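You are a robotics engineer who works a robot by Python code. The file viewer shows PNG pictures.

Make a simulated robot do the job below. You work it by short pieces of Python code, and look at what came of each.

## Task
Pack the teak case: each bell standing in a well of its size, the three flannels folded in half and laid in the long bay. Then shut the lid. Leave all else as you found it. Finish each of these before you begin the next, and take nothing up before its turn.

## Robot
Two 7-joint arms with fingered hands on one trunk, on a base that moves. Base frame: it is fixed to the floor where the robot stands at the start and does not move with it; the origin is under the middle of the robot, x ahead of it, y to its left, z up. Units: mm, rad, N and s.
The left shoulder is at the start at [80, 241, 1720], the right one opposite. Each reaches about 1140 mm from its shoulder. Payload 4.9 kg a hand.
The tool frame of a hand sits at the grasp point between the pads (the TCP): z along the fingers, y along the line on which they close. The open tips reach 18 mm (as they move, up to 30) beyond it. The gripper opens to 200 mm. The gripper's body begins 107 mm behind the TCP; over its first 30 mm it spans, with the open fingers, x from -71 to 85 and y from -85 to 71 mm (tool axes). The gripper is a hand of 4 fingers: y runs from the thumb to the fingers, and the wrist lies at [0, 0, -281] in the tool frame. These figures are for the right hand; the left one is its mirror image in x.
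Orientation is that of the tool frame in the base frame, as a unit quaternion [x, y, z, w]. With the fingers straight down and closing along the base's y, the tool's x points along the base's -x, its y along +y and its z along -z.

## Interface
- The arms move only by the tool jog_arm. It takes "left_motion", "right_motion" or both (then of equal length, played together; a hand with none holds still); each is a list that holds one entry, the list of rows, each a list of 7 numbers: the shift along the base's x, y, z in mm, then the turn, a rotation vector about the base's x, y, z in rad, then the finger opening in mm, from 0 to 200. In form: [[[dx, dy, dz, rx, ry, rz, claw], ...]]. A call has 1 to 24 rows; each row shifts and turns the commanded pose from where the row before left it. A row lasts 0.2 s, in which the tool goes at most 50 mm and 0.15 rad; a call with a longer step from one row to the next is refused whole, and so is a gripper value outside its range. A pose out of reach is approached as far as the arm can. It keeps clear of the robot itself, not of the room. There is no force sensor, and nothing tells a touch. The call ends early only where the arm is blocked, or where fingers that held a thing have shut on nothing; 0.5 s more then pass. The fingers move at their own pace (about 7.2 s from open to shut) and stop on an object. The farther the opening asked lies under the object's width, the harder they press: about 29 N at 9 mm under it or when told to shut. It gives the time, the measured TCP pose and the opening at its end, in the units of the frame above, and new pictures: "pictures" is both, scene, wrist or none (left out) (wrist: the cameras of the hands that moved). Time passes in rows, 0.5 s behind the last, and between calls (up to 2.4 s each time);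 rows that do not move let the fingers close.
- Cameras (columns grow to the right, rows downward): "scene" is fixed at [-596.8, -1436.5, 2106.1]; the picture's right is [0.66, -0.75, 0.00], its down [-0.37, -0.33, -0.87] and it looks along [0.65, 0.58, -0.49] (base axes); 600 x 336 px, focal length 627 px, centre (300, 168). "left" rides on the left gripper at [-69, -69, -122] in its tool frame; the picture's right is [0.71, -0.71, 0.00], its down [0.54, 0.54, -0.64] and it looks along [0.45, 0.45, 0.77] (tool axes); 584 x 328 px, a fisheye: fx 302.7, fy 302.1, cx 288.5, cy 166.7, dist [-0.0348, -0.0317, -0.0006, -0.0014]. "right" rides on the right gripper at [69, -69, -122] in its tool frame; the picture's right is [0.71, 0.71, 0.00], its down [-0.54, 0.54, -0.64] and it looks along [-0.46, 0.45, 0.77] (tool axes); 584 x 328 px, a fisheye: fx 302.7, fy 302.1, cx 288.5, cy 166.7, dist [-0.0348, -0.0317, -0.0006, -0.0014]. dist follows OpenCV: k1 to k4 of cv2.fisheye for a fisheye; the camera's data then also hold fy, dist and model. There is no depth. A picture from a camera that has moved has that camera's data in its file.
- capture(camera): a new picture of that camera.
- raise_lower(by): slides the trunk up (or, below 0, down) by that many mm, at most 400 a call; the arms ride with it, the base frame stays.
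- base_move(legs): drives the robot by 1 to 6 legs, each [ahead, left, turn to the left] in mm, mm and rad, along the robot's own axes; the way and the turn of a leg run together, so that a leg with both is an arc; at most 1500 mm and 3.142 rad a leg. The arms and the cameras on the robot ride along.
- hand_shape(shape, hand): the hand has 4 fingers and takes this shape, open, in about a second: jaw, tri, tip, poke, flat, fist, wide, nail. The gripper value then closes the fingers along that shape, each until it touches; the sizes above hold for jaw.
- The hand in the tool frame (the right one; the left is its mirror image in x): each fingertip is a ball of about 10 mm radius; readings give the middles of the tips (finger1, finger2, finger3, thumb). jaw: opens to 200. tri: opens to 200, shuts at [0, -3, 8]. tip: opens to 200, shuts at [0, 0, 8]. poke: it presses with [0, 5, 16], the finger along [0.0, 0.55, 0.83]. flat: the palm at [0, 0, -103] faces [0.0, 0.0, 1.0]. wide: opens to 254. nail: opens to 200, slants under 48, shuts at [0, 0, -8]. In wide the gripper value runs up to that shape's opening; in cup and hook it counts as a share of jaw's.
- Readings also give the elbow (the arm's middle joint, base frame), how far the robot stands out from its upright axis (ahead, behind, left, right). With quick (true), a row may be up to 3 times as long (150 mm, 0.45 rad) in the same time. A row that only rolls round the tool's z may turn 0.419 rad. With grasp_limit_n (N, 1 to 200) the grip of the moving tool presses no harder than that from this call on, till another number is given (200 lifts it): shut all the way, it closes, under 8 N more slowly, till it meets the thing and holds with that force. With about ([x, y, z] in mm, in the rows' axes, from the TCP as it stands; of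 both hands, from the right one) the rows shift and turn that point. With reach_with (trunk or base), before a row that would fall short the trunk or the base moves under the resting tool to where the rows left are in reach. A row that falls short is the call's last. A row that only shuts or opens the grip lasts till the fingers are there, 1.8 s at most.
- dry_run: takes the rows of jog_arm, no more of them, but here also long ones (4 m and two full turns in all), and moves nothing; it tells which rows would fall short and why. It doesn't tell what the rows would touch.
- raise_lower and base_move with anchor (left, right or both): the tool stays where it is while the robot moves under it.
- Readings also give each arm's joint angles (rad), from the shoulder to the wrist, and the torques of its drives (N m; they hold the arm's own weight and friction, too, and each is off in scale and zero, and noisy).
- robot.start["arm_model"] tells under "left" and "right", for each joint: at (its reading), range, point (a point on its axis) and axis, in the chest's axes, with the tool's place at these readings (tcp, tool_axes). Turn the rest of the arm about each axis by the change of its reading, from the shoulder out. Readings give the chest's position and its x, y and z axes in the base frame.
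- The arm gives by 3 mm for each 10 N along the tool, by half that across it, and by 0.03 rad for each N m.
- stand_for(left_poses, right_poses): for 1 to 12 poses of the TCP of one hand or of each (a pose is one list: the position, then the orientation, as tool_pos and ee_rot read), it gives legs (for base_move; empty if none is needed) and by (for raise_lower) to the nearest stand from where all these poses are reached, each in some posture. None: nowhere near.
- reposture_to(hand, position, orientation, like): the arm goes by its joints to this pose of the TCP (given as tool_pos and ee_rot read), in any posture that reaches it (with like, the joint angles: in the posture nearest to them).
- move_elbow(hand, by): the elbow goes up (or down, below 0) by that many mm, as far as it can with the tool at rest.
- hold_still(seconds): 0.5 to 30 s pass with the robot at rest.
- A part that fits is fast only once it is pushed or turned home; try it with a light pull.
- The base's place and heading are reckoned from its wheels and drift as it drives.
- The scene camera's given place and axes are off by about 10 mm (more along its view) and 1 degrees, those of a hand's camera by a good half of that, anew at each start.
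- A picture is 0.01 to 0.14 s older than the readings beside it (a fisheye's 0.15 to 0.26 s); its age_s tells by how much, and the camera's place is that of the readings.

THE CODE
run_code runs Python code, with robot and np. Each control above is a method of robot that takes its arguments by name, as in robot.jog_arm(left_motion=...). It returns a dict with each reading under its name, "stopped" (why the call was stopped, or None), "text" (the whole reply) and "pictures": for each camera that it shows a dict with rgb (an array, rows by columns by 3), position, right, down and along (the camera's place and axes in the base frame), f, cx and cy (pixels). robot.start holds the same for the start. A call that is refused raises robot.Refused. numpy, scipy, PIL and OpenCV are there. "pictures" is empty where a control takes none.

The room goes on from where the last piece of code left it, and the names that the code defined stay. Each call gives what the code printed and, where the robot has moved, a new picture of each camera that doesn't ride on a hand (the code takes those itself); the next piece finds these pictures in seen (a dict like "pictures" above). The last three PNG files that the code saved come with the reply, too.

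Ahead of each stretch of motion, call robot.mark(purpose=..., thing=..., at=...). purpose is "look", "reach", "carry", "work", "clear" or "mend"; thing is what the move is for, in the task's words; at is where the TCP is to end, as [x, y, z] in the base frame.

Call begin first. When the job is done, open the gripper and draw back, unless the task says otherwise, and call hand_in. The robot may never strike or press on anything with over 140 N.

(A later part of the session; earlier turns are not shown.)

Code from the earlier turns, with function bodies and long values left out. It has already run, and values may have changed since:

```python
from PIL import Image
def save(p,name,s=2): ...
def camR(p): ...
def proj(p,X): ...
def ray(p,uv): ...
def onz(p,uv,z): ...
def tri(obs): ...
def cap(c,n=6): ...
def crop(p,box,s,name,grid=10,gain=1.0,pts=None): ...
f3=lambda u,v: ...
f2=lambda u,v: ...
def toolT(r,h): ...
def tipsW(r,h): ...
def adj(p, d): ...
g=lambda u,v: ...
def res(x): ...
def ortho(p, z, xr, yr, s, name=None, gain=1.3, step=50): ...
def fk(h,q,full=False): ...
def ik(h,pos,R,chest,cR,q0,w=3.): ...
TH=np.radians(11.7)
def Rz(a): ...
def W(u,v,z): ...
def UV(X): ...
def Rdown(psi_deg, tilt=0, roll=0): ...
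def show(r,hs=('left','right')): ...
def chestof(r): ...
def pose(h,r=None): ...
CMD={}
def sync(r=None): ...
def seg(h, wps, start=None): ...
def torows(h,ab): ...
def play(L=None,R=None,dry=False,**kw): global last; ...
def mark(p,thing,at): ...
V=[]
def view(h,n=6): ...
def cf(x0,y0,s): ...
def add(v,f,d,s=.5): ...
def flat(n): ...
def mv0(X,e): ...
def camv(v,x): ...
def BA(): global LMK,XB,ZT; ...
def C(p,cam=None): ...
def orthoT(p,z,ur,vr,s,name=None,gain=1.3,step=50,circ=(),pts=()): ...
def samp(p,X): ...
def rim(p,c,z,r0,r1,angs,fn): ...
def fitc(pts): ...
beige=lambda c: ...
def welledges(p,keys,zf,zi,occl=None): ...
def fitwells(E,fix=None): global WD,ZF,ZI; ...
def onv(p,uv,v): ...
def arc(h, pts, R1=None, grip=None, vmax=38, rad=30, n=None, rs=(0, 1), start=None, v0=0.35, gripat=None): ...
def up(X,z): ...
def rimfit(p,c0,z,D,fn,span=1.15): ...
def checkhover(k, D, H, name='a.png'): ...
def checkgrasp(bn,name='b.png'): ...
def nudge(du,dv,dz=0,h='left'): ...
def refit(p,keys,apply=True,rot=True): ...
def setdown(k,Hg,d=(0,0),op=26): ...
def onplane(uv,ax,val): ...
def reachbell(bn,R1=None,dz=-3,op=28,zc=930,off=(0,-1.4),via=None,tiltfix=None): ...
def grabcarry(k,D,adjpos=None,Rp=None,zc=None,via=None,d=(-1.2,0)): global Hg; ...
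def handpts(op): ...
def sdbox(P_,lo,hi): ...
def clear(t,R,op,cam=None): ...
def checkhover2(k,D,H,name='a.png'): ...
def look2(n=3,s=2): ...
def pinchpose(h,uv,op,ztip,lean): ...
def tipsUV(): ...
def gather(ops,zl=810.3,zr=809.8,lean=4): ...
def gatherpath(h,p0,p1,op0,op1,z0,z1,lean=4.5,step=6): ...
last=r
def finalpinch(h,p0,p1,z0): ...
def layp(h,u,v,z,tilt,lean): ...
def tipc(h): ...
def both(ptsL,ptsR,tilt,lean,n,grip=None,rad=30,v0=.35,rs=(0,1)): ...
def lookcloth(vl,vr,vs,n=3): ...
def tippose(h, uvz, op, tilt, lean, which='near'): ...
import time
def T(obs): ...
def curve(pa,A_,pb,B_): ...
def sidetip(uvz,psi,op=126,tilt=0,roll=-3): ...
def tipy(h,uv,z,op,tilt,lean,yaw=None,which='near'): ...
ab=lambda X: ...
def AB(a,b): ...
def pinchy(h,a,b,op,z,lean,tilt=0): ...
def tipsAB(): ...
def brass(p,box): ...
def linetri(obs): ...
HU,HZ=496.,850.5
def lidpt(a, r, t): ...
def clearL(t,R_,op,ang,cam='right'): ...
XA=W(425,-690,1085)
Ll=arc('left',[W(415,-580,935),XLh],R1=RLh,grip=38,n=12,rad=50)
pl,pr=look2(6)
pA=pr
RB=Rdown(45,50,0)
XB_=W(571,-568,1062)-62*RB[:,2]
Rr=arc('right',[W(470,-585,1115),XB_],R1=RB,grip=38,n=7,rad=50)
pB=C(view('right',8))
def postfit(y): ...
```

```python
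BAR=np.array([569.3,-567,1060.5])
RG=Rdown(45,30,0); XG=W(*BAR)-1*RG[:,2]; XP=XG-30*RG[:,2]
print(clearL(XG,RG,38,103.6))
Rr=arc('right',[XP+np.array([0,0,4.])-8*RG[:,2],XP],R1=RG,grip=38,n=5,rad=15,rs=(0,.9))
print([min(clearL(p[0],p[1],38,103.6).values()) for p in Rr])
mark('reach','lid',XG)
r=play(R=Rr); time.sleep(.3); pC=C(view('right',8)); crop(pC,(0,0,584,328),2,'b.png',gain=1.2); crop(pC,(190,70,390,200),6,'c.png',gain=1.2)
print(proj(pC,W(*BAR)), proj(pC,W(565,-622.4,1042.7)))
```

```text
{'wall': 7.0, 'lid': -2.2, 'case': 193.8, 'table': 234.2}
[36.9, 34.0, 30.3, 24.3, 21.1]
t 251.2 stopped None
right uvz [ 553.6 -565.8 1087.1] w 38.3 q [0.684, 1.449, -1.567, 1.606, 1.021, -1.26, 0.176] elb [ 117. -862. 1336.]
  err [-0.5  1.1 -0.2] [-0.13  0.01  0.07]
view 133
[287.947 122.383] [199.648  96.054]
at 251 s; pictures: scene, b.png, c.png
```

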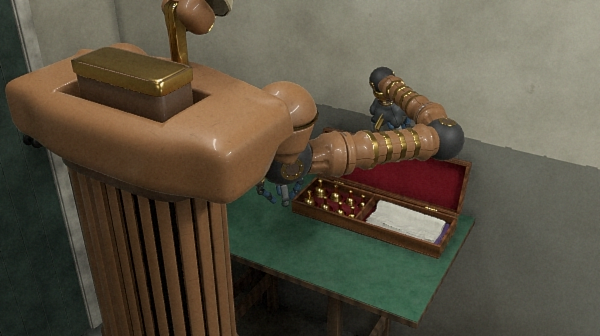

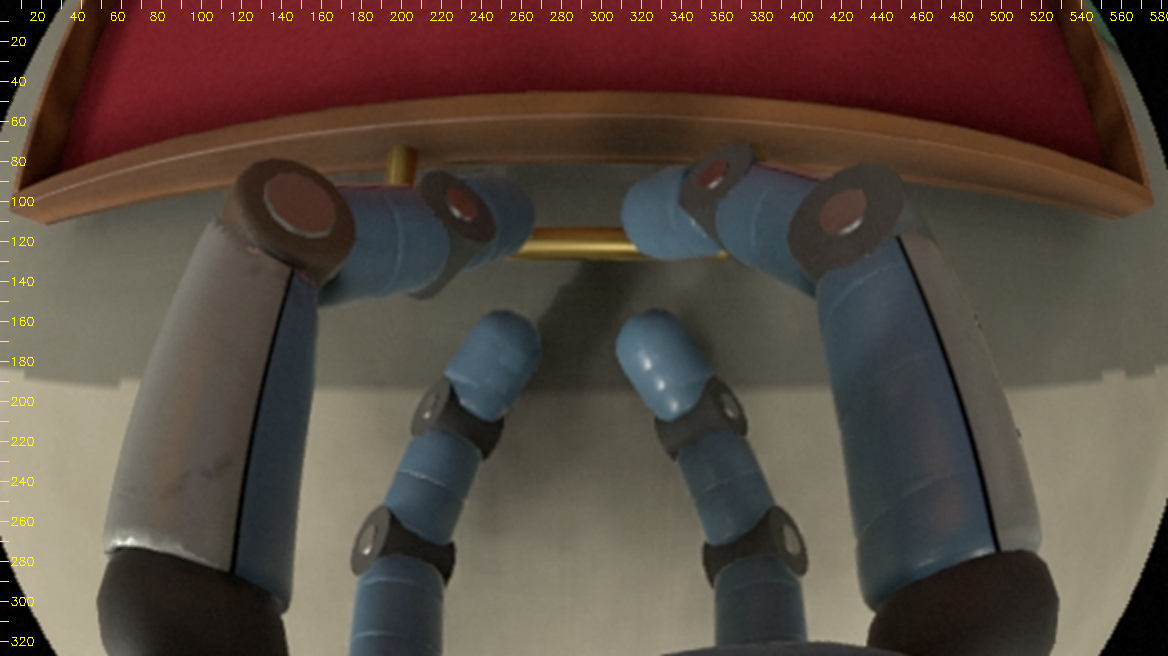

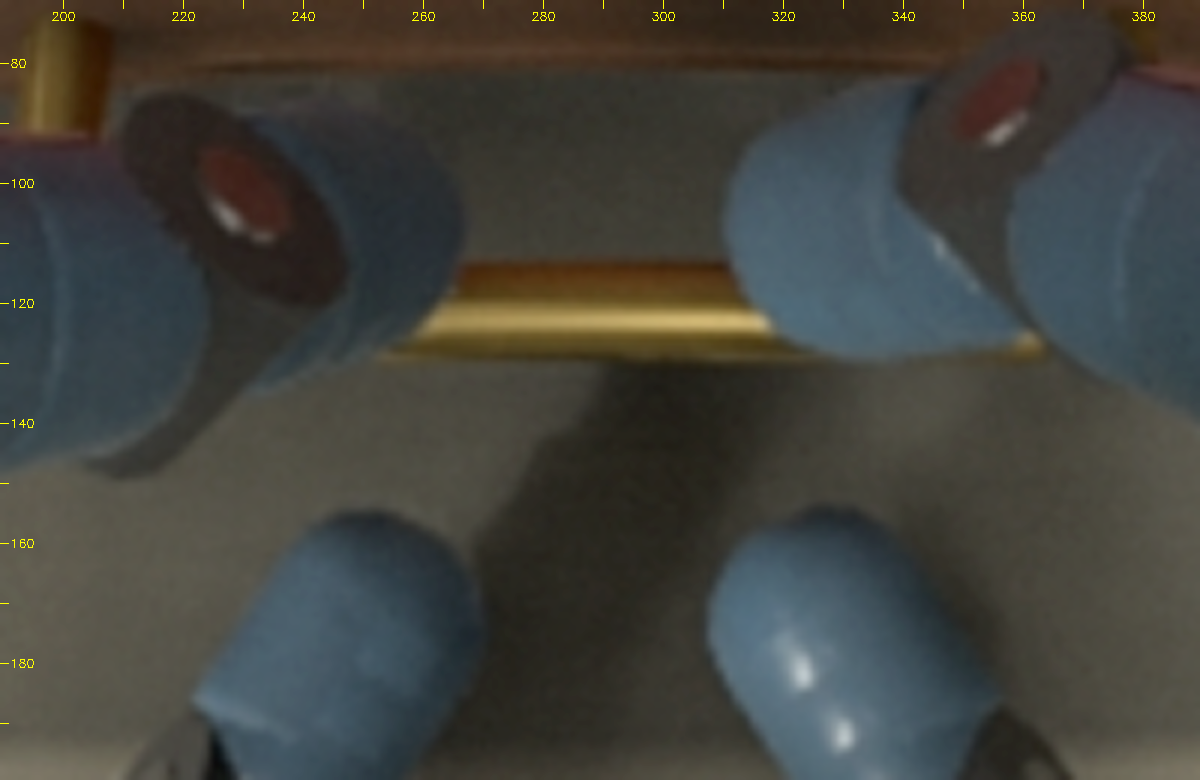

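```python
print('bar',linetri([(pA,(385,154.2)),(pB,(290,95.8)),(pC,(290,121.3))]))
print('rim edge',linetri([(pB,(290,44)),(pC,(290,56.5))]),'back edge',linetri([(pB,(290,50.5)),(pC,(290,81))]),'dado',linetri([(pB,(290,152)),(pC,(290,194))]))
BAR=np.array([569.3,-567,1060.2])
XG=W(*BAR)-2*RG[:,2]+Rz(TH)@np.array([.6,-1,.3])
Rr=seg('right',[(XG,RG,38,4,'o'),(None,None,25,2),(None,None,0,4)])
mark('reach','lid',XG)
r=play(R=Rr,grasp_limit_n=25); tipsUV()
time.sleep(.3); pD=C(view('right',8)); crop(pD,(0,0,584,328),2,'b.png',gain=1.2); crop(pD,(190,70,390,200),6,'c.png',gain=1.2)
```

```text
bar (array([ 568.626, 1060.223]), array([-0.38,  0.46, -0.08]))
rim edge (array([ 539.34 , 1034.606]), array([0., 0.])) back edge (array([ 578.861, 1023.278]), array([0., 0.])) dado (array([ 594.087, 1097.715]), array([0., 0.]))
t 253.9 stopped None
right uvz [ 568.2 -567.1 1055.5] w 23.4 q [0.663, 1.41, -1.587, 1.546, 0.988, -1.222, 0.161] elb [ 121. -852. 1318.]
  err [-0.9  0.7 -6.7] [-0.17  0.04 -0.2 ]
left [[151.2, -357.5, 948.1], [191.4, -359.1, 954.5], [192.2, -317.3, 955.7], [151.8, -315.8, 947.5]]
right [[562.1, -562.1, 1049.8], [571.5, -559.7, 1057.3], [573.4, -573.1, 1057.1], [561.1, -576.7, 1048.8]]
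view 134
at 254 s; pictures: scene, b.png, c.png
```

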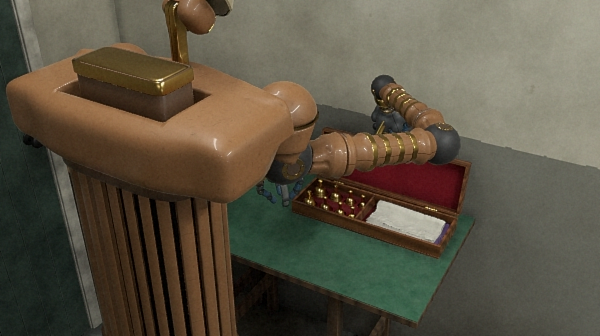

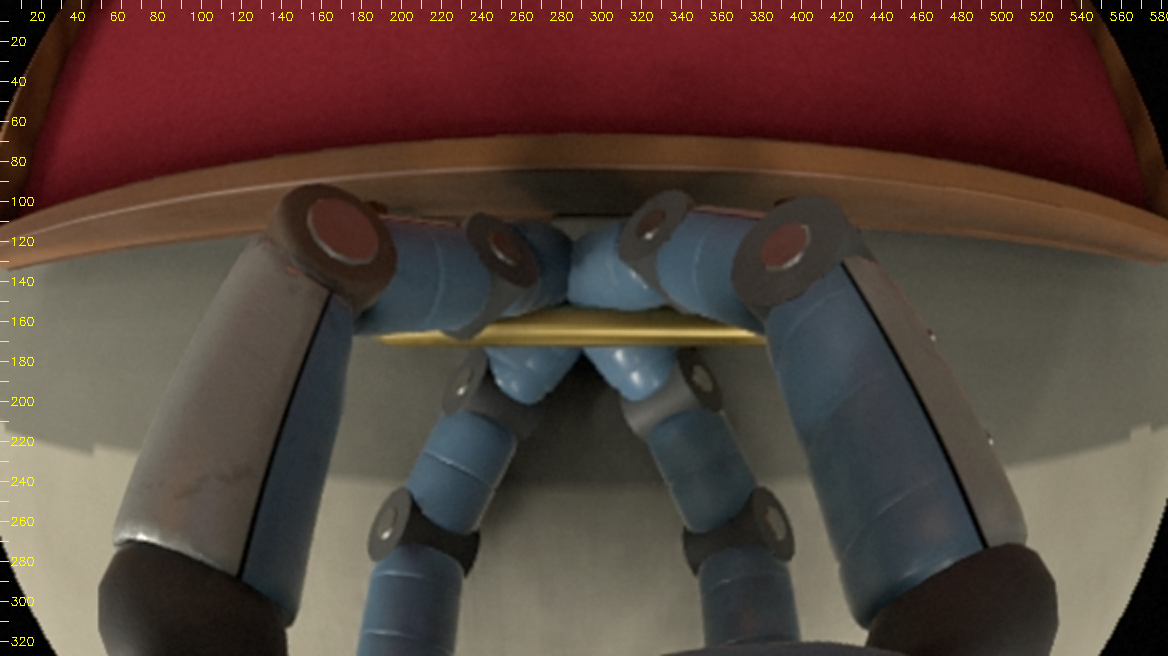

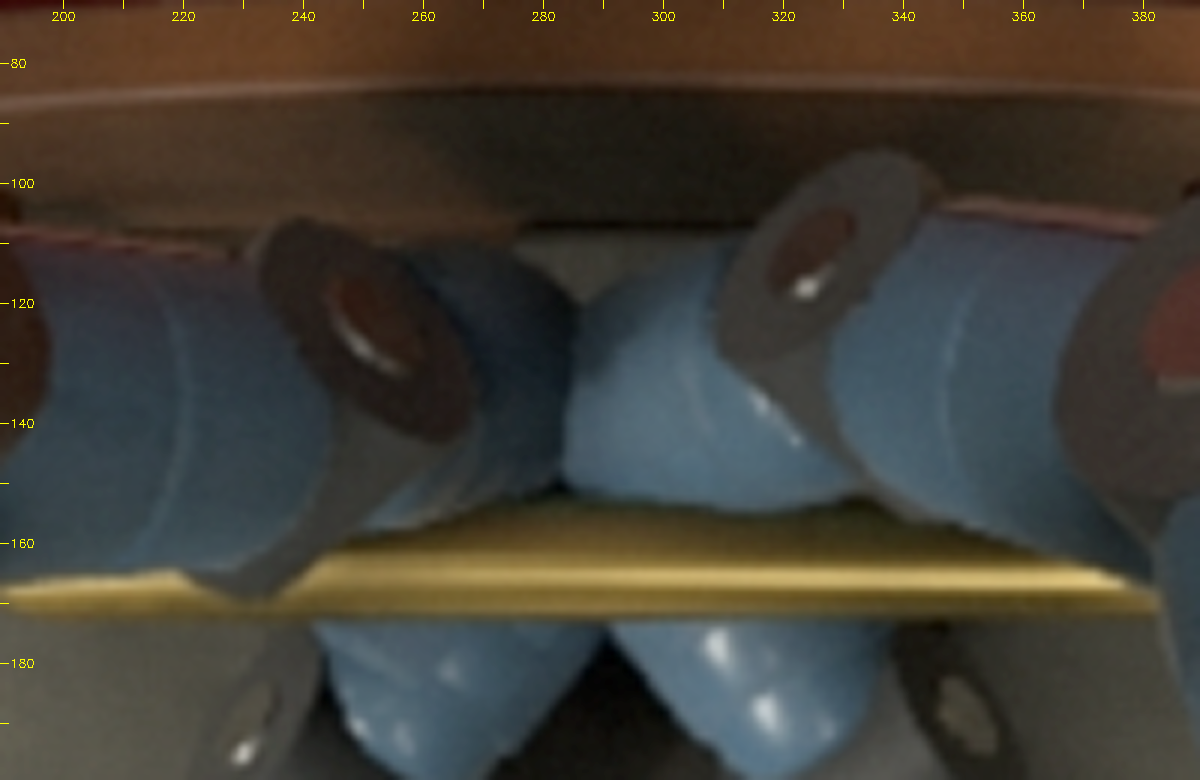

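```python
d=ray(pD,(290,162.6))@Rz(TH); c=UV(pD['position'])
t,Rm=pose('right')
for u in (556,559,562,565,568):
    X=c+d*(u-c[0])/d[0]; loc=Rm.T@(W(*X)-t); print(X.round(1),'rad',np.hypot(X[0]-HU,X[2]-HZ).round(1),'axis',loc[2].round(1),'perp',((loc[1]-loc[0])/2**.5).round(1))
print('rim edge on ray',[ (lambda d2:(c+d2*(u-c[0])/d2[0]).round(1))(ray(pD,(290,83))@Rz(TH)) for u in (530,534,539)], np.hypot(539.3-HU,1034.6-HZ))
pl=C(view('left',6)); pl0=C(V[130])
a=np.hstack([pl0['rgb'][100:300,0:360],pl['rgb'][100:300,0:360]]); Image.fromarray(a).resize((1440,400),Image.BICUBIC).save('a.png')
dif=np.abs(pl['rgb'].astype(int)-pl0['rgb'].astype(int)).max(2); Image.fromarray(np.clip(dif*4,0,255).astype(np.uint8)).resize((1168,656)).save('b.png')
print(last['text'][:1500])
```

```text
[ 556.  -566.9 1064.5] rad 222.2 axis -13.9 perp -6.1
[ 559.  -566.9 1063.4] rad 222.0 axis -11.4 perp -4.1
[ 562.  -566.9 1062.3] rad 221.8 axis -8.9 perp -2.0
[ 565.  -566.9 1061.2] rad 221.7 axis -6.5 perp 0.0
[ 568.  -566.9 1060. ] rad 221.6 axis -4.0 perp 2.1
rim edge on ray [array([ 530. , -566.7, 1038.3]), array([ 534. , -566.7, 1035.4]), array([ 539. , -566.7, 1031.9])] 189.12350462065777
view 135
time_s: 253.9
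left_tool_pos: [659.2, -225.2, 959.8]
left_ee_rot: [0.879, 0.47, 0.081, 0.025]
left_gripper_width: 38.3
left_shape: jaw
left_fingertips: [[-28.7, -0.5, 8.4], [-0.8, 29.2, 8.8], [29.3, 0.1, 7.7], [1.0, -29.9, 9.0]]
left_joint angles: [0.635, 1.145, -1.752, 2.274, 0.956, -1.726, 0.852]
left_joint torques: [1.75, 23.78, 13.21, 4.76, -0.55, -0.05, -0.12]
left_elbow: [525.0, 170.0, 1198.0]
right_tool_pos: [1095.4, -369.1, 1055.5]
right_ee_rot: [0.278, 0.925, 0.121, 0.228]
right_gripper_width: 23.4
right_shape: jaw
right_fingertips: [[9.3, -2.2, 1.9], [2.6, 7.9, 0.0], [-8.0, -0.5, 1.2], [-0.1, -13.5, 2.3]]
right_joint angles: [0.663, 1.41, -1.587, 1.546, 0.988, -1.222, 0.161]
right_joint torques: [3.55, 43.35, 25.02, 3.67, -2.86, 1.92, -0.15]
right_elbow: [715.0, -739.0, 1318.0]
right joints allow a turn about the tool's z of: [4.014, -3.316]
trunk travel left (down, up): [-408.0, 432.0]
robot x, y, heading: [182.1, -347.1, 0.18]
stands out: [920.0, 300.0, 520.0, 560.0]
chest position: [191.2, -346.8, 1389.6]
chest axes: [[0.9839, 0.1789, -0.0062], [-0.1789, 0.9839, 0.0006], [0.0062, 0.0005, 1.0]]
at 254 s; pictures: a.png, b.png
```

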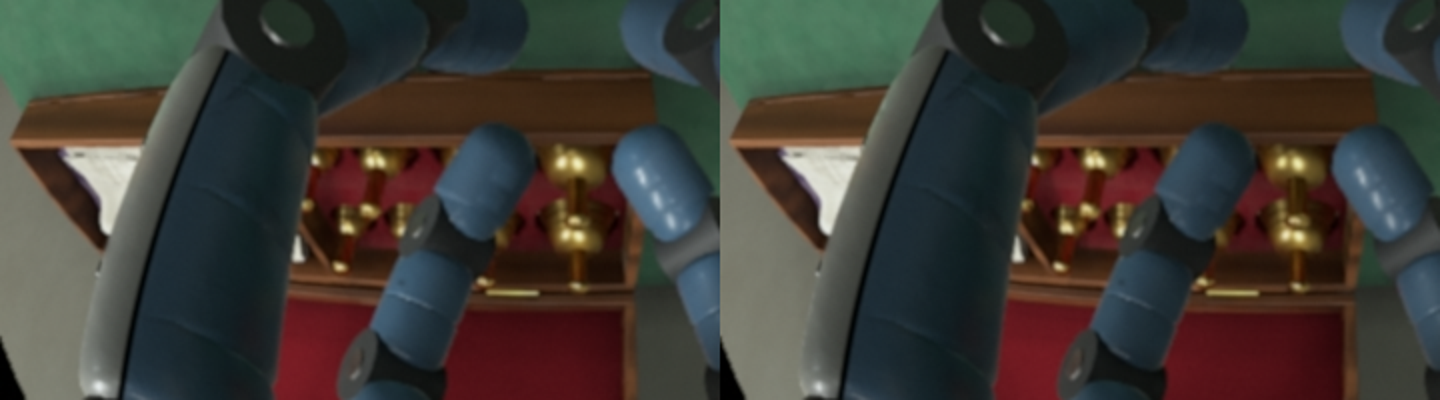

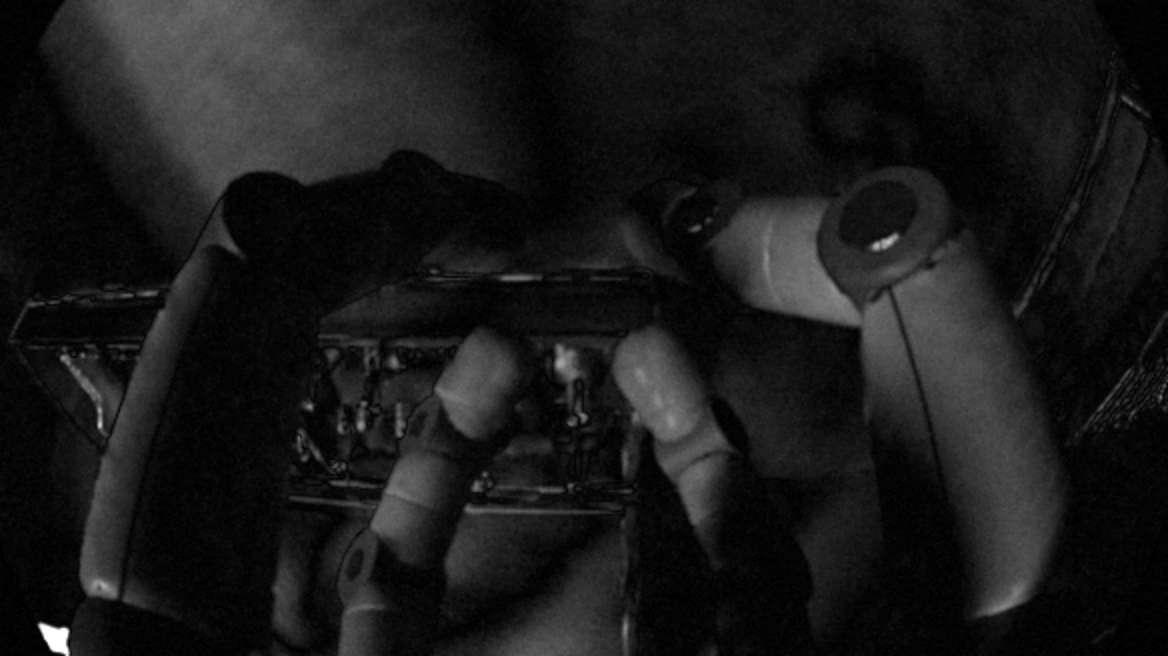

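```python
locB=np.array([1.3/2**.5,-1.3/2**.5,-8.]); RAD=221.8
def lidpose(beta,tilt,rad=None):
    rad=RAD if rad is None else rad; b=np.radians(beta); R_=Rdown(45,tilt,0)
    return W(HU-rad*np.cos(b),-567.6,HZ+rad*np.sin(b))-R_@locB+Rz(TH)@np.array([.6,0,.5]),R_,0
print(UV(lidpose(107.6,30)[0]).round(1))
tl=lambda b: 30+18*np.clip((70-b)/64,0,1)
P=[lidpose(b,tl(b)) for b in (107,105.5,103,99.5,95.5,91.5,88)]
full=[lidpose(b,tl(b)) for b in np.linspace(88,5,17)]
print([clearL(p[0],p[1],24,b-5.6)['lid'] for p,b in zip(full,np.linspace(88,5,17))]); print(clearL(full[-1][0],full[-1][1],38,0))
play(R=P+full,dry=True)
mark('work','lid',P[-1][0])
r=play(R=P); tipsUV()
time.sleep(.3); pD=C(view('right',6)); crop(pD,(0,0,584,328),2,'b.png',gain=1.2)
pl=C(view('left',6)); crop(pl,(0,0,584,328),2,'a.png',gain=1.2)
```

```text
[ 568.8 -567.6 1056.1]
[-3.1, -2.4, -1.6, -0.6, 0.3, 0.4, -0.7, -1.7, -2.7, -3.5, -4.3, -5.0, -5.6, -6.1, -6.5, -6.8, -7.6]
{'wall': 301.8, 'lid': -10.2, 'case': 16.3, 'table': 33.2}
every row is in reach
right fingertips at the last pose, as now bent (base frame): [[810.0, -423.0, 858.0], [816.0, -419.0, 867.0], [820.0, -432.0, 868.0], [813.0, -437.0, 856.0]]
t 255.8 stopped None
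right uvz [ 494.  -566.4 1065.5] w 15.2 q [0.773, 1.421, -1.614, 1.798, 0.955, -1.292, 0.286] elb [  91. -891. 1322.]
  err [-0.2  1.1 -0.9] [ 0.02 -0.03 -0.04]
left [[151.0, -357.4, 947.7], [191.2, -359.0, 954.1], [192.0, -317.1, 955.3], [151.6, -315.6, 947.1]]
right [[491.9, -560.9, 1058.2], [502.4, -559.5, 1064.4], [501.3, -573.8, 1064.2], [488.3, -576.0, 1055.6]]
view 136
view 137
at 256 s; pictures: scene, b.png, a.png
```

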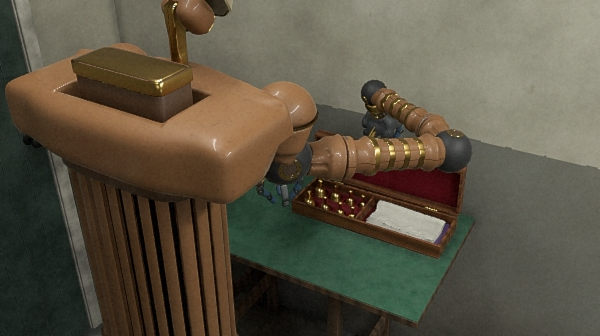

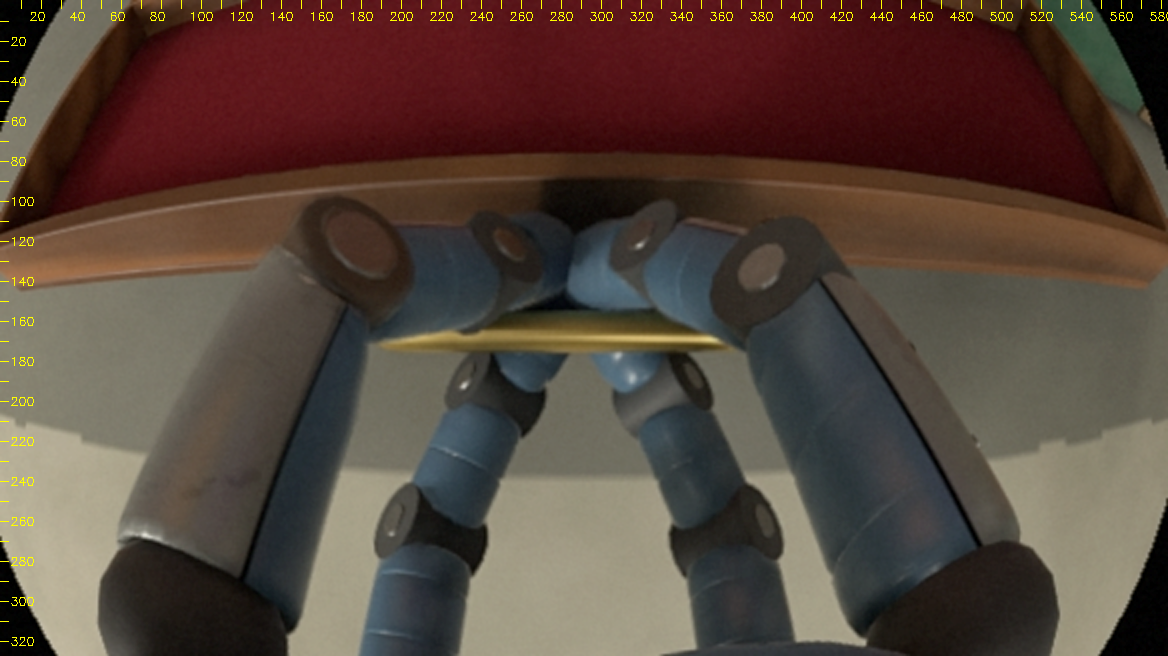

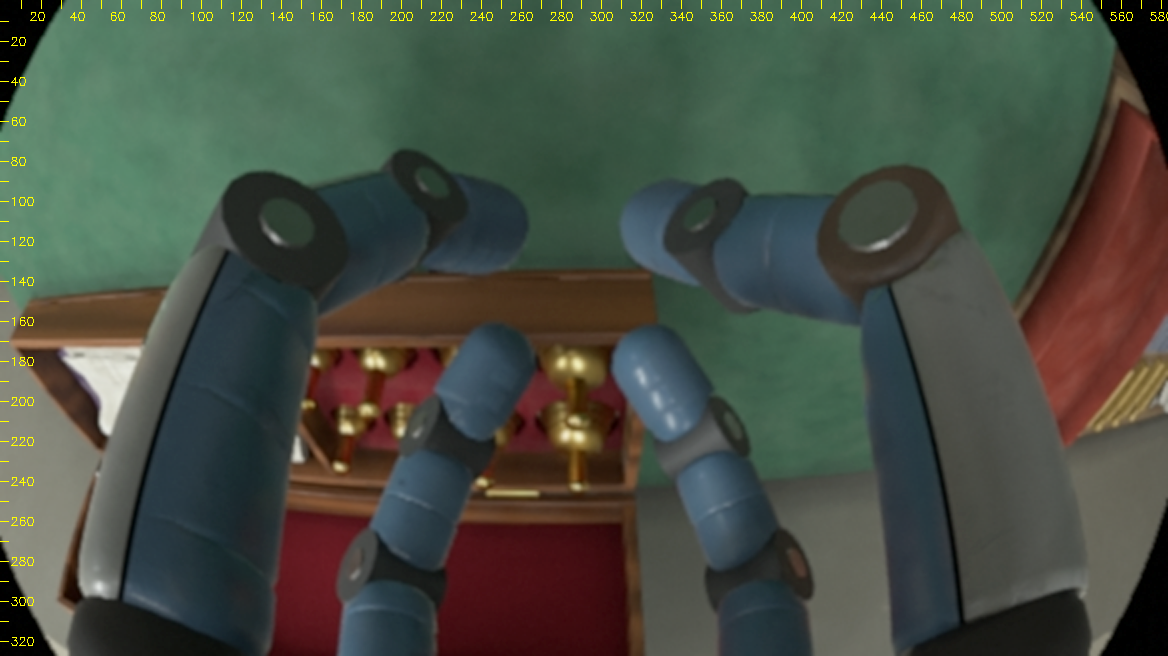

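```python
tl=lambda b: 30+28*np.clip((75-b)/67,0,1)
ss=np.arange(1,16)/15; ss=.35*ss+.65*(1-np.cos(np.pi*ss))/2
Bs=88-(88-8.5)*ss
P=[lidpose(b,tl(b)) for b in Bs]
print([clearL(p[0],p[1],20,b-5.6)['lid'] for p,b in zip(P,Bs)]); print(clearL(P[-1][0],P[-1][1],38,3))
print(round(float(np.linalg.norm(P[-1][0]-CMD['left'][0]))))
mark('work','lid',P[-1][0])
r=play(R=P); tipsUV()
pl,pr=look2(6)
```

```text
[-2.3, -1.9, -1.3, -0.6, 0.0, 0.8, -0.4, -1.5, -2.5, -3.3, -4.0, -4.5, -4.9, -5.2, -5.3]
{'wall': 301.6, 'lid': -8.4, 'case': 12.8, 'table': 38.1}
267
STOPPED stopped in row 1 (right hand): the held thing left the tool; the commanded pose is now the measured one
t 257.0 stopped stopped in row 1 (right hand): the held thing left the tool; the commanded pose is now the measured one
right uvz [ 486.9 -566.5 1064.6] w 2.0 q [0.784, 1.419, -1.616, 1.822, 0.948, -1.299, 0.297] elb [  88. -895. 1320.]
  err [0. 0. 0.] [0. 0. 0.]
left [[150.9, -357.3, 947.8], [191.1, -358.9, 954.2], [191.9, -317.0, 955.4], [151.5, -315.5, 947.2]]
right [[483.4, -557.8, 1054.2], [496.2, -560.7, 1059.2], [497.2, -576.6, 1061.9], [485.0, -573.3, 1055.4]]
view 138
view 139
at 257 s; pictures: scene, a.png, b.png, c.png
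```

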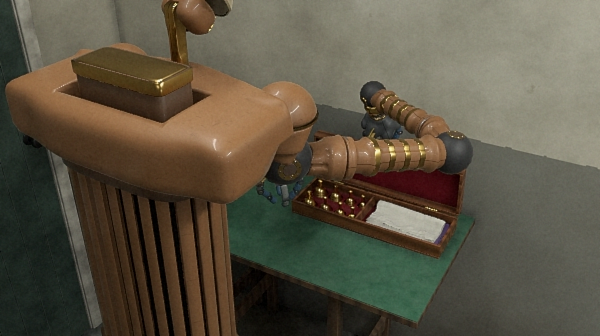

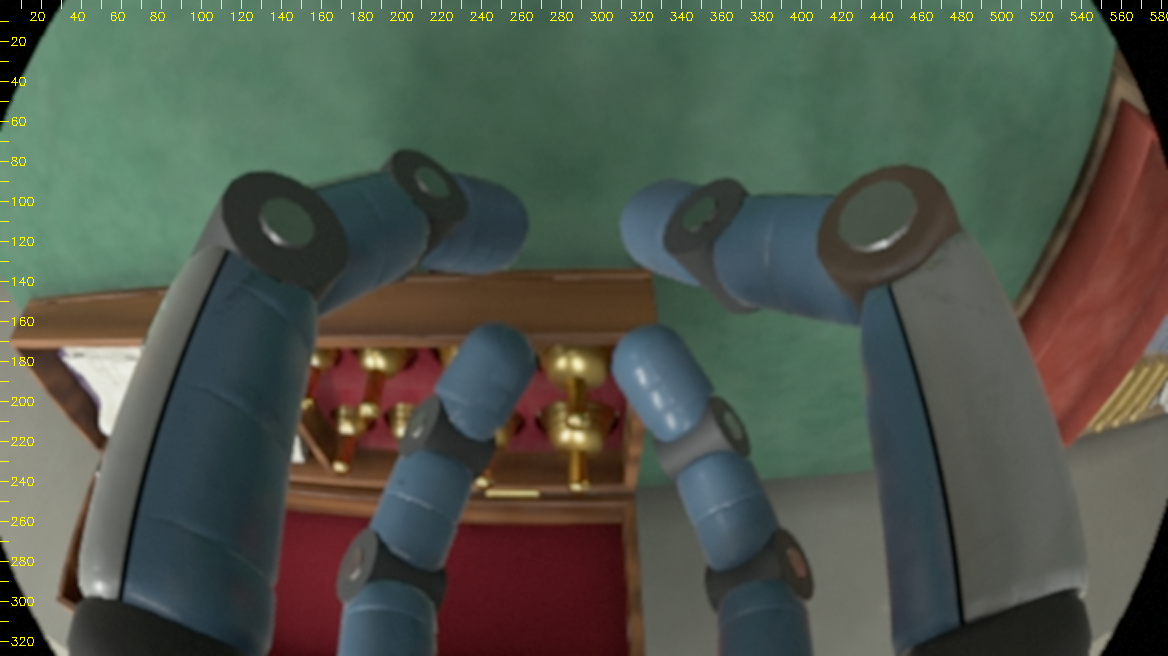

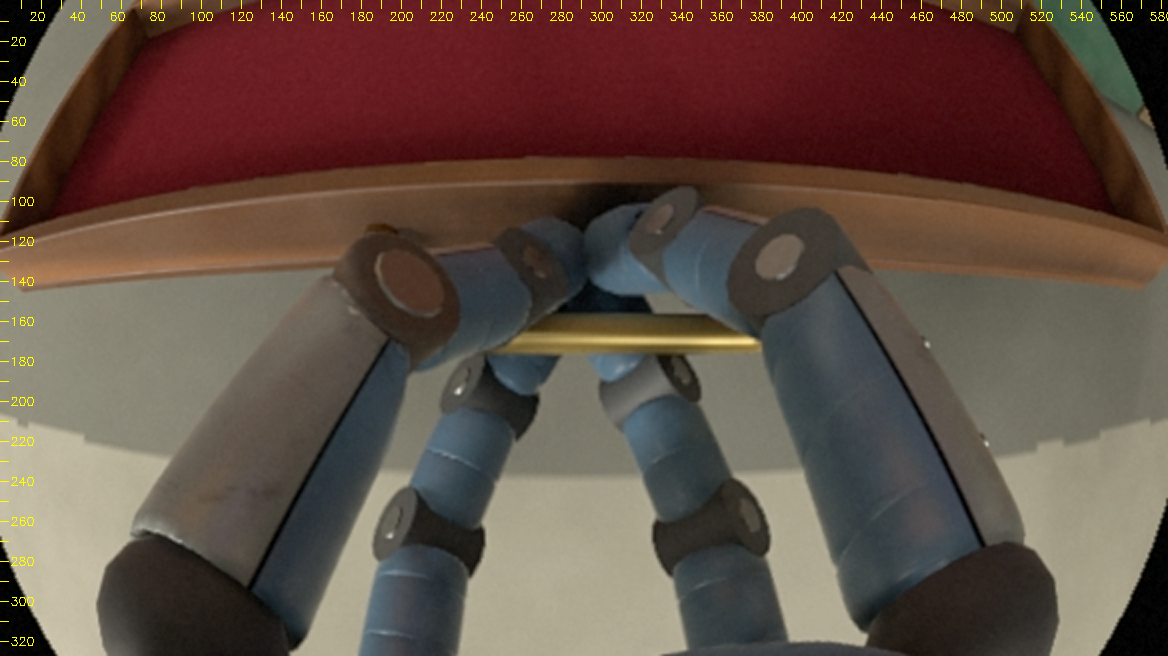

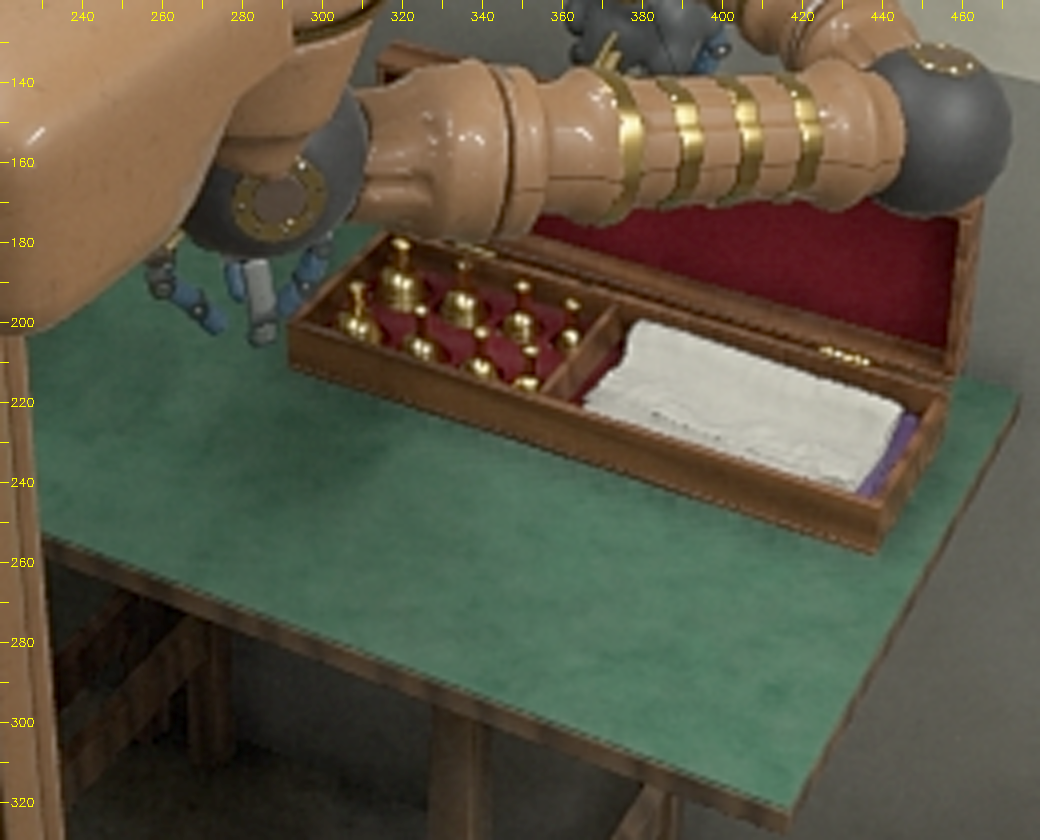

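```python
t,Rm=pose('right'); q=UV(t+Rm@locB); b0=np.degrees(np.arctan2(q[2]-HZ,HU-q[0])); print(b0,np.hypot(q[2]-HZ,HU-q[0]))
Bs=b0-(b0-8.5)*ss
P=[lidpose(b,tl(b)) for b in Bs]
mark('work','lid',P[-1][0])
r=play(R=P); tipsUV()
pl,pr=look2(6)
```

```text
86.31296971143625 220.82715434127138
t 260.5 stopped None
right uvz [ 282.6 -566.9  879.5] w 0.0 q [1.197, 1.047, -2.346, 2.208, -0.358, -1.239, 0.806] elb [ -91. -944. 1141.]
  err [-2.2  0.3 -1.1] [ 0.14  0.15 -0.04]
left [[150.9, -357.7, 947.9], [191.1, -359.3, 954.3], [192.0, -317.4, 955.5], [151.6, -315.9, 947.3]]
right [[285.0, -559.7, 867.7], [292.8, -562.2, 878.7], [293.3, -574.4, 879.7], [285.7, -572.7, 870.3]]
view 140
view 141
at 260 s; pictures: scene, a.png, b.png, c.png
```

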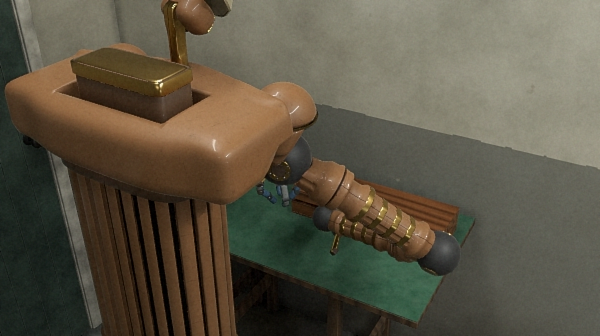

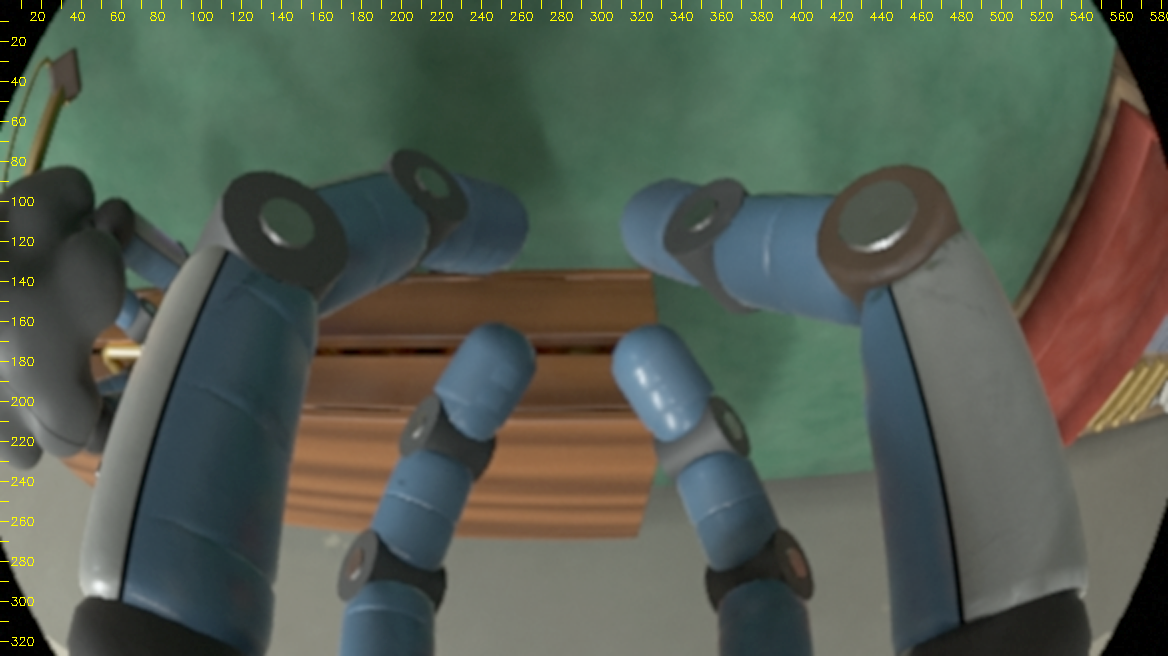

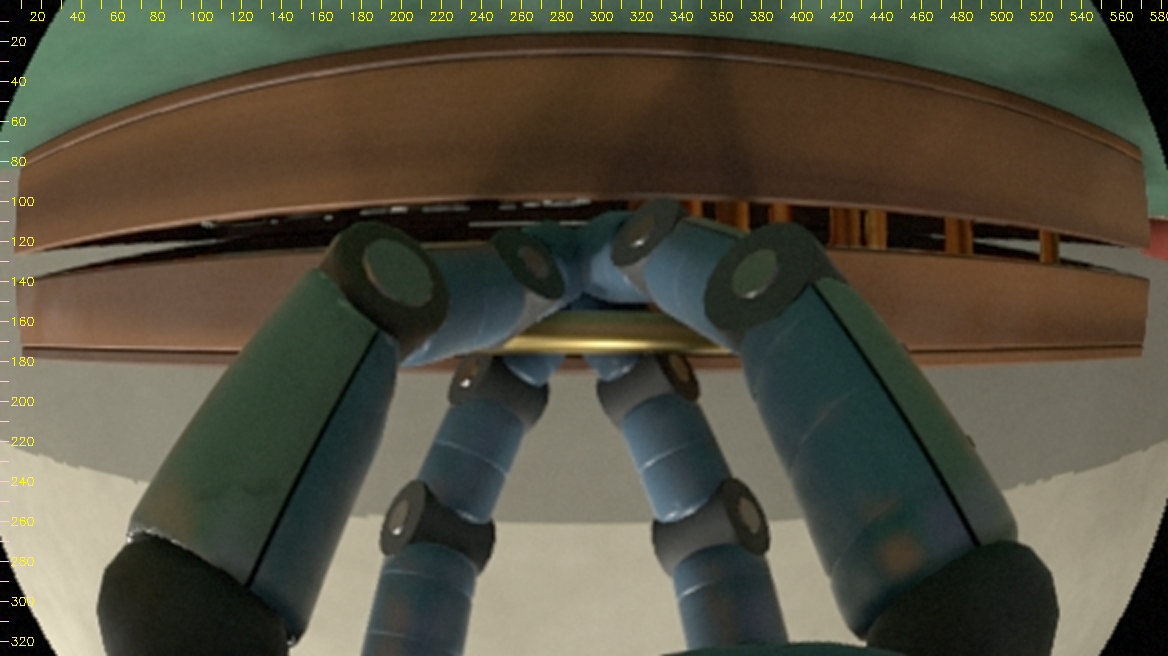

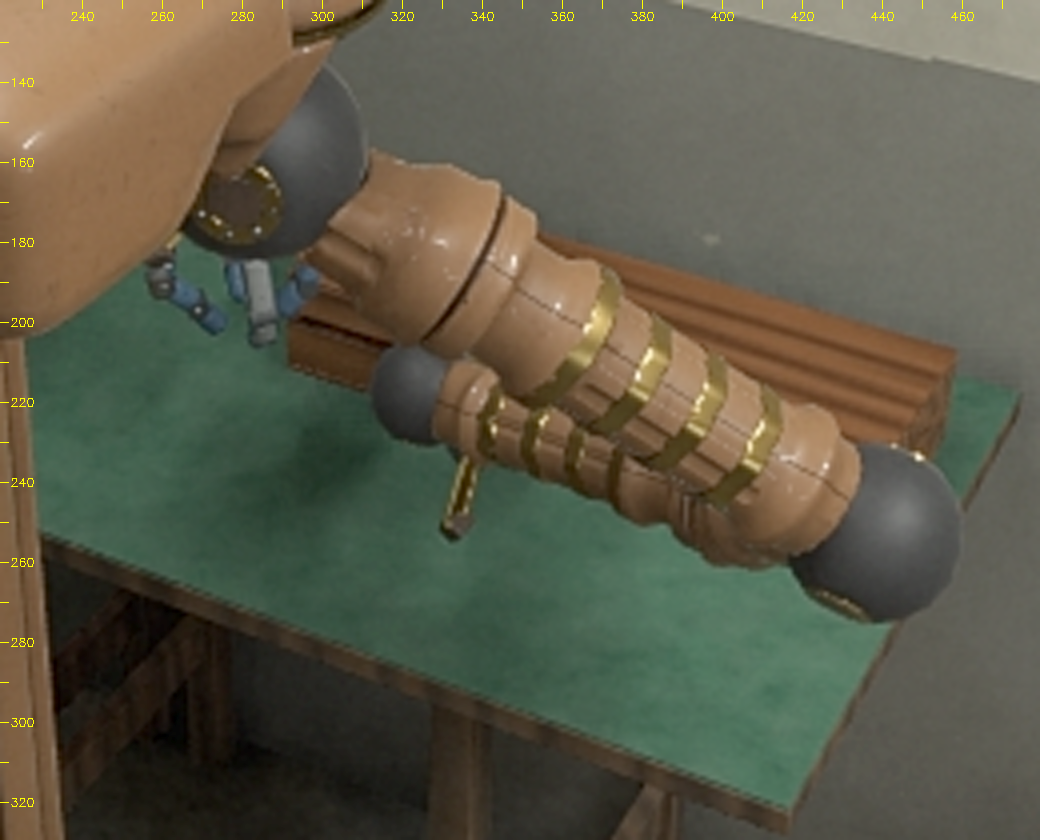

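```python
def onu(p,uv,u):
    d=ray(p,uv)@Rz(TH); c=UV(p['position']); return c+d*(u-c[0])/d[0]
for uv in [(200,99),(215,121),(430,102),(430,124),(574,123),(574,139),(290,15)]: print(uv,onu(pr,uv,302).round(1))
for uv in [(285,167),(285,177),(285,204),(285,137)]: print('L',uv,onu(pl,uv,302).round(1))
P=seg('right',[(nudge(-2.5,0,-16,'right'),None,0,4,'io')])
mark('work','lid',P[-1][0])
r=play(R=P); tipsUV()
pl,pr=look2(6)
```

```text
(200, 99) [ 302.  -619.7  848.7]
(215, 121) [ 302.  -610.5  862.1]
(430, 102) [ 302.  -480.2  849.3]
(430, 124) [ 302.  -480.3  863.1]
(574, 123) [ 302.  -292.2  848.2]
(574, 139) [ 302.  -292.6  863.8]
(290, 15) [ 302.  -566.5  798.6]
L (285, 167) [ 302.  -339.5  851. ]
L (285, 177) [ 302.  -339.5  864.4]
L (285, 204) [ 302.  -339.4  897.3]
L (285, 137) [ 302.  -339.6  805.9]
t 261.8 stopped None
right uvz [ 281.2 -567.3  865. ] w 0.0 q [1.201, 1.031, -2.365, 2.178, -0.382, -1.222, 0.82] elb [ -95. -940. 1135.]
  err [-1.   0.1  0.4] [ 0.04  0.17 -0.09]
left [[150.8, -357.6, 948.0], [191.0, -359.1, 954.4], [191.8, -317.3, 955.6], [151.4, -315.8, 947.4]]
right [[283.6, -560.2, 853.2], [291.4, -562.6, 864.1], [292.9, -576.0, 865.6], [284.2, -573.2, 855.8]]
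view 142
view 143
at 262 s; pictures: scene, a.png, b.png, c.png
```

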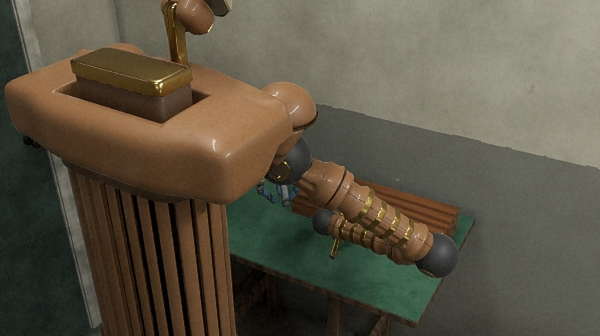

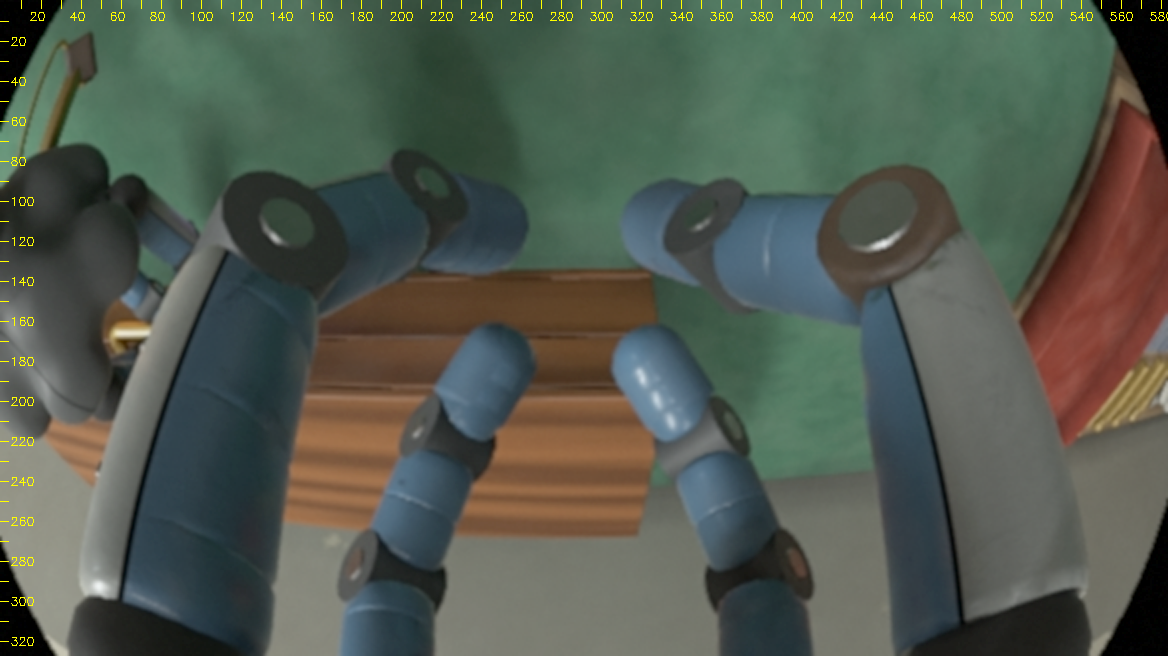

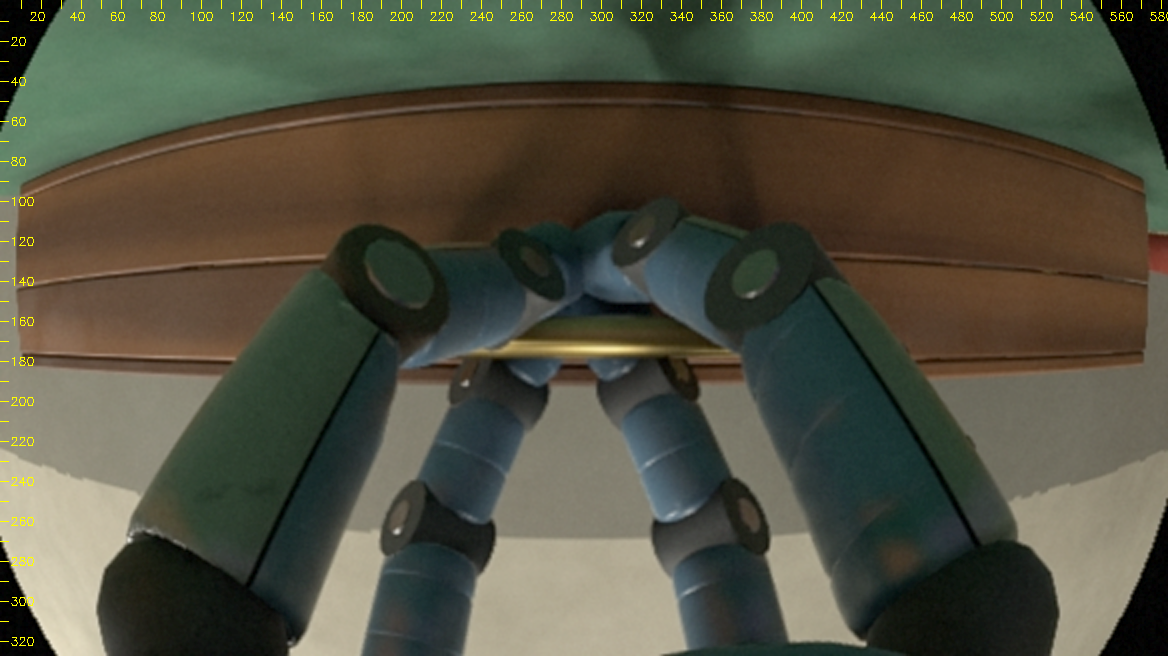

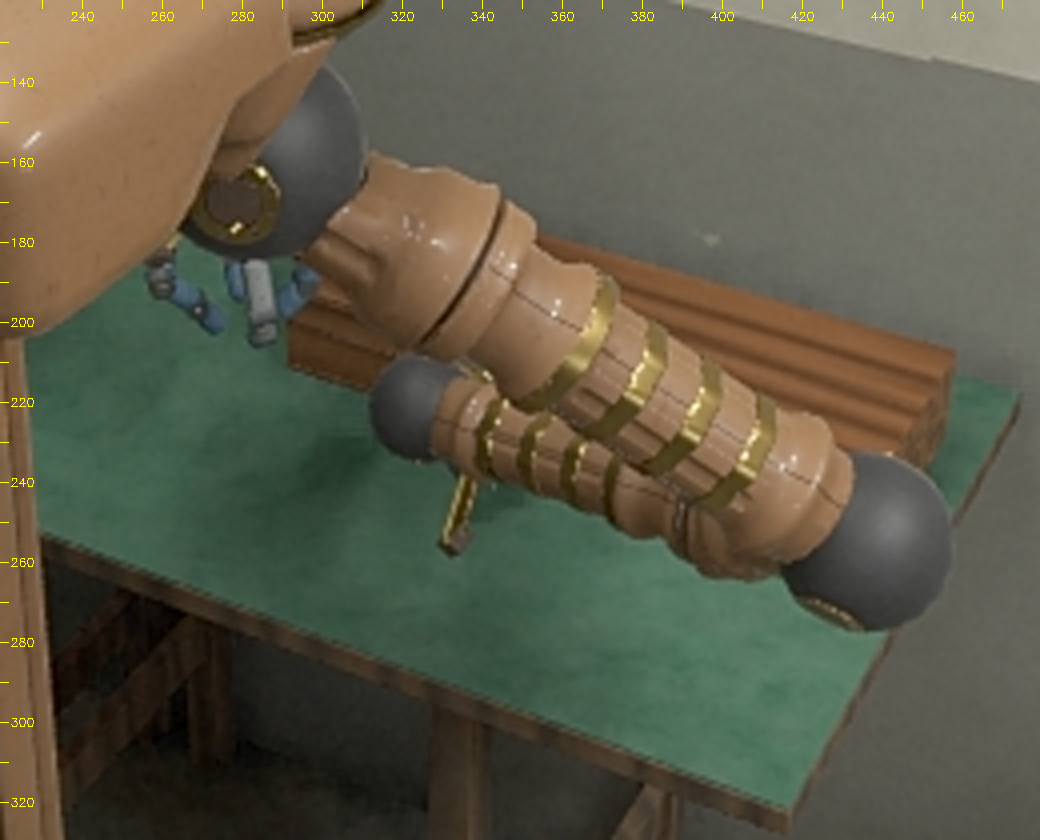

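```python
t,Rm,_=CMD['right']; ax=Rm[:,2]
P=[(t+np.array([0,0,.5])-ax*d,Rm,46) for d in (0,1,2.6,4.2,5.8,7.6,9.6,12,16,24)]
P+=arc('right',[t-ax*70,W(165,-600,1000)],R1=Rdown(45,30,0),grip=90,n=9,rad=40,v0=.55,rs=(.25,1),start=P[-1],gripat=.15)
print([clearL(p[0],p[1],min(90,5.6*i),0)['lid'] for i,p in enumerate(P)])
mark('clear','lid',P[-1][0])
r=play(R=P,grasp_limit_n=200); tipsUV()
pl,pr=look2(6)
```

```text
[-0.7, -0.9, -0.6, -0.3, -0.0, 0.4, 1.1, 2.0, 4.4, 10.7, 22.2, 38.0, 56.4, 74.5, 92.6, 109.9, 125.4, 138.4, 148.1]
t 266.2 stopped None
right uvz [ 186.  -589.   965.4] w 89.8 q [1.264, 1.222, -2.194, 2.569, 0.18, -1.449, 0.66] elb [-100. -989. 1214.]
  err [ 18.4  15.1 -34.6] [ 2.09 -9.43 -0.03]
left [[150.9, -357.7, 947.9], [191.1, -359.3, 954.3], [192.0, -317.4, 955.5], [151.6, -315.9, 947.3]]
right [[161.6, -549.3, 934.5], [221.0, -550.1, 984.9], [220.9, -628.3, 983.8], [161.9, -627.9, 934.6]]
view 144
view 145
at 266 s; pictures: scene, a.png, b.png, c.png
```

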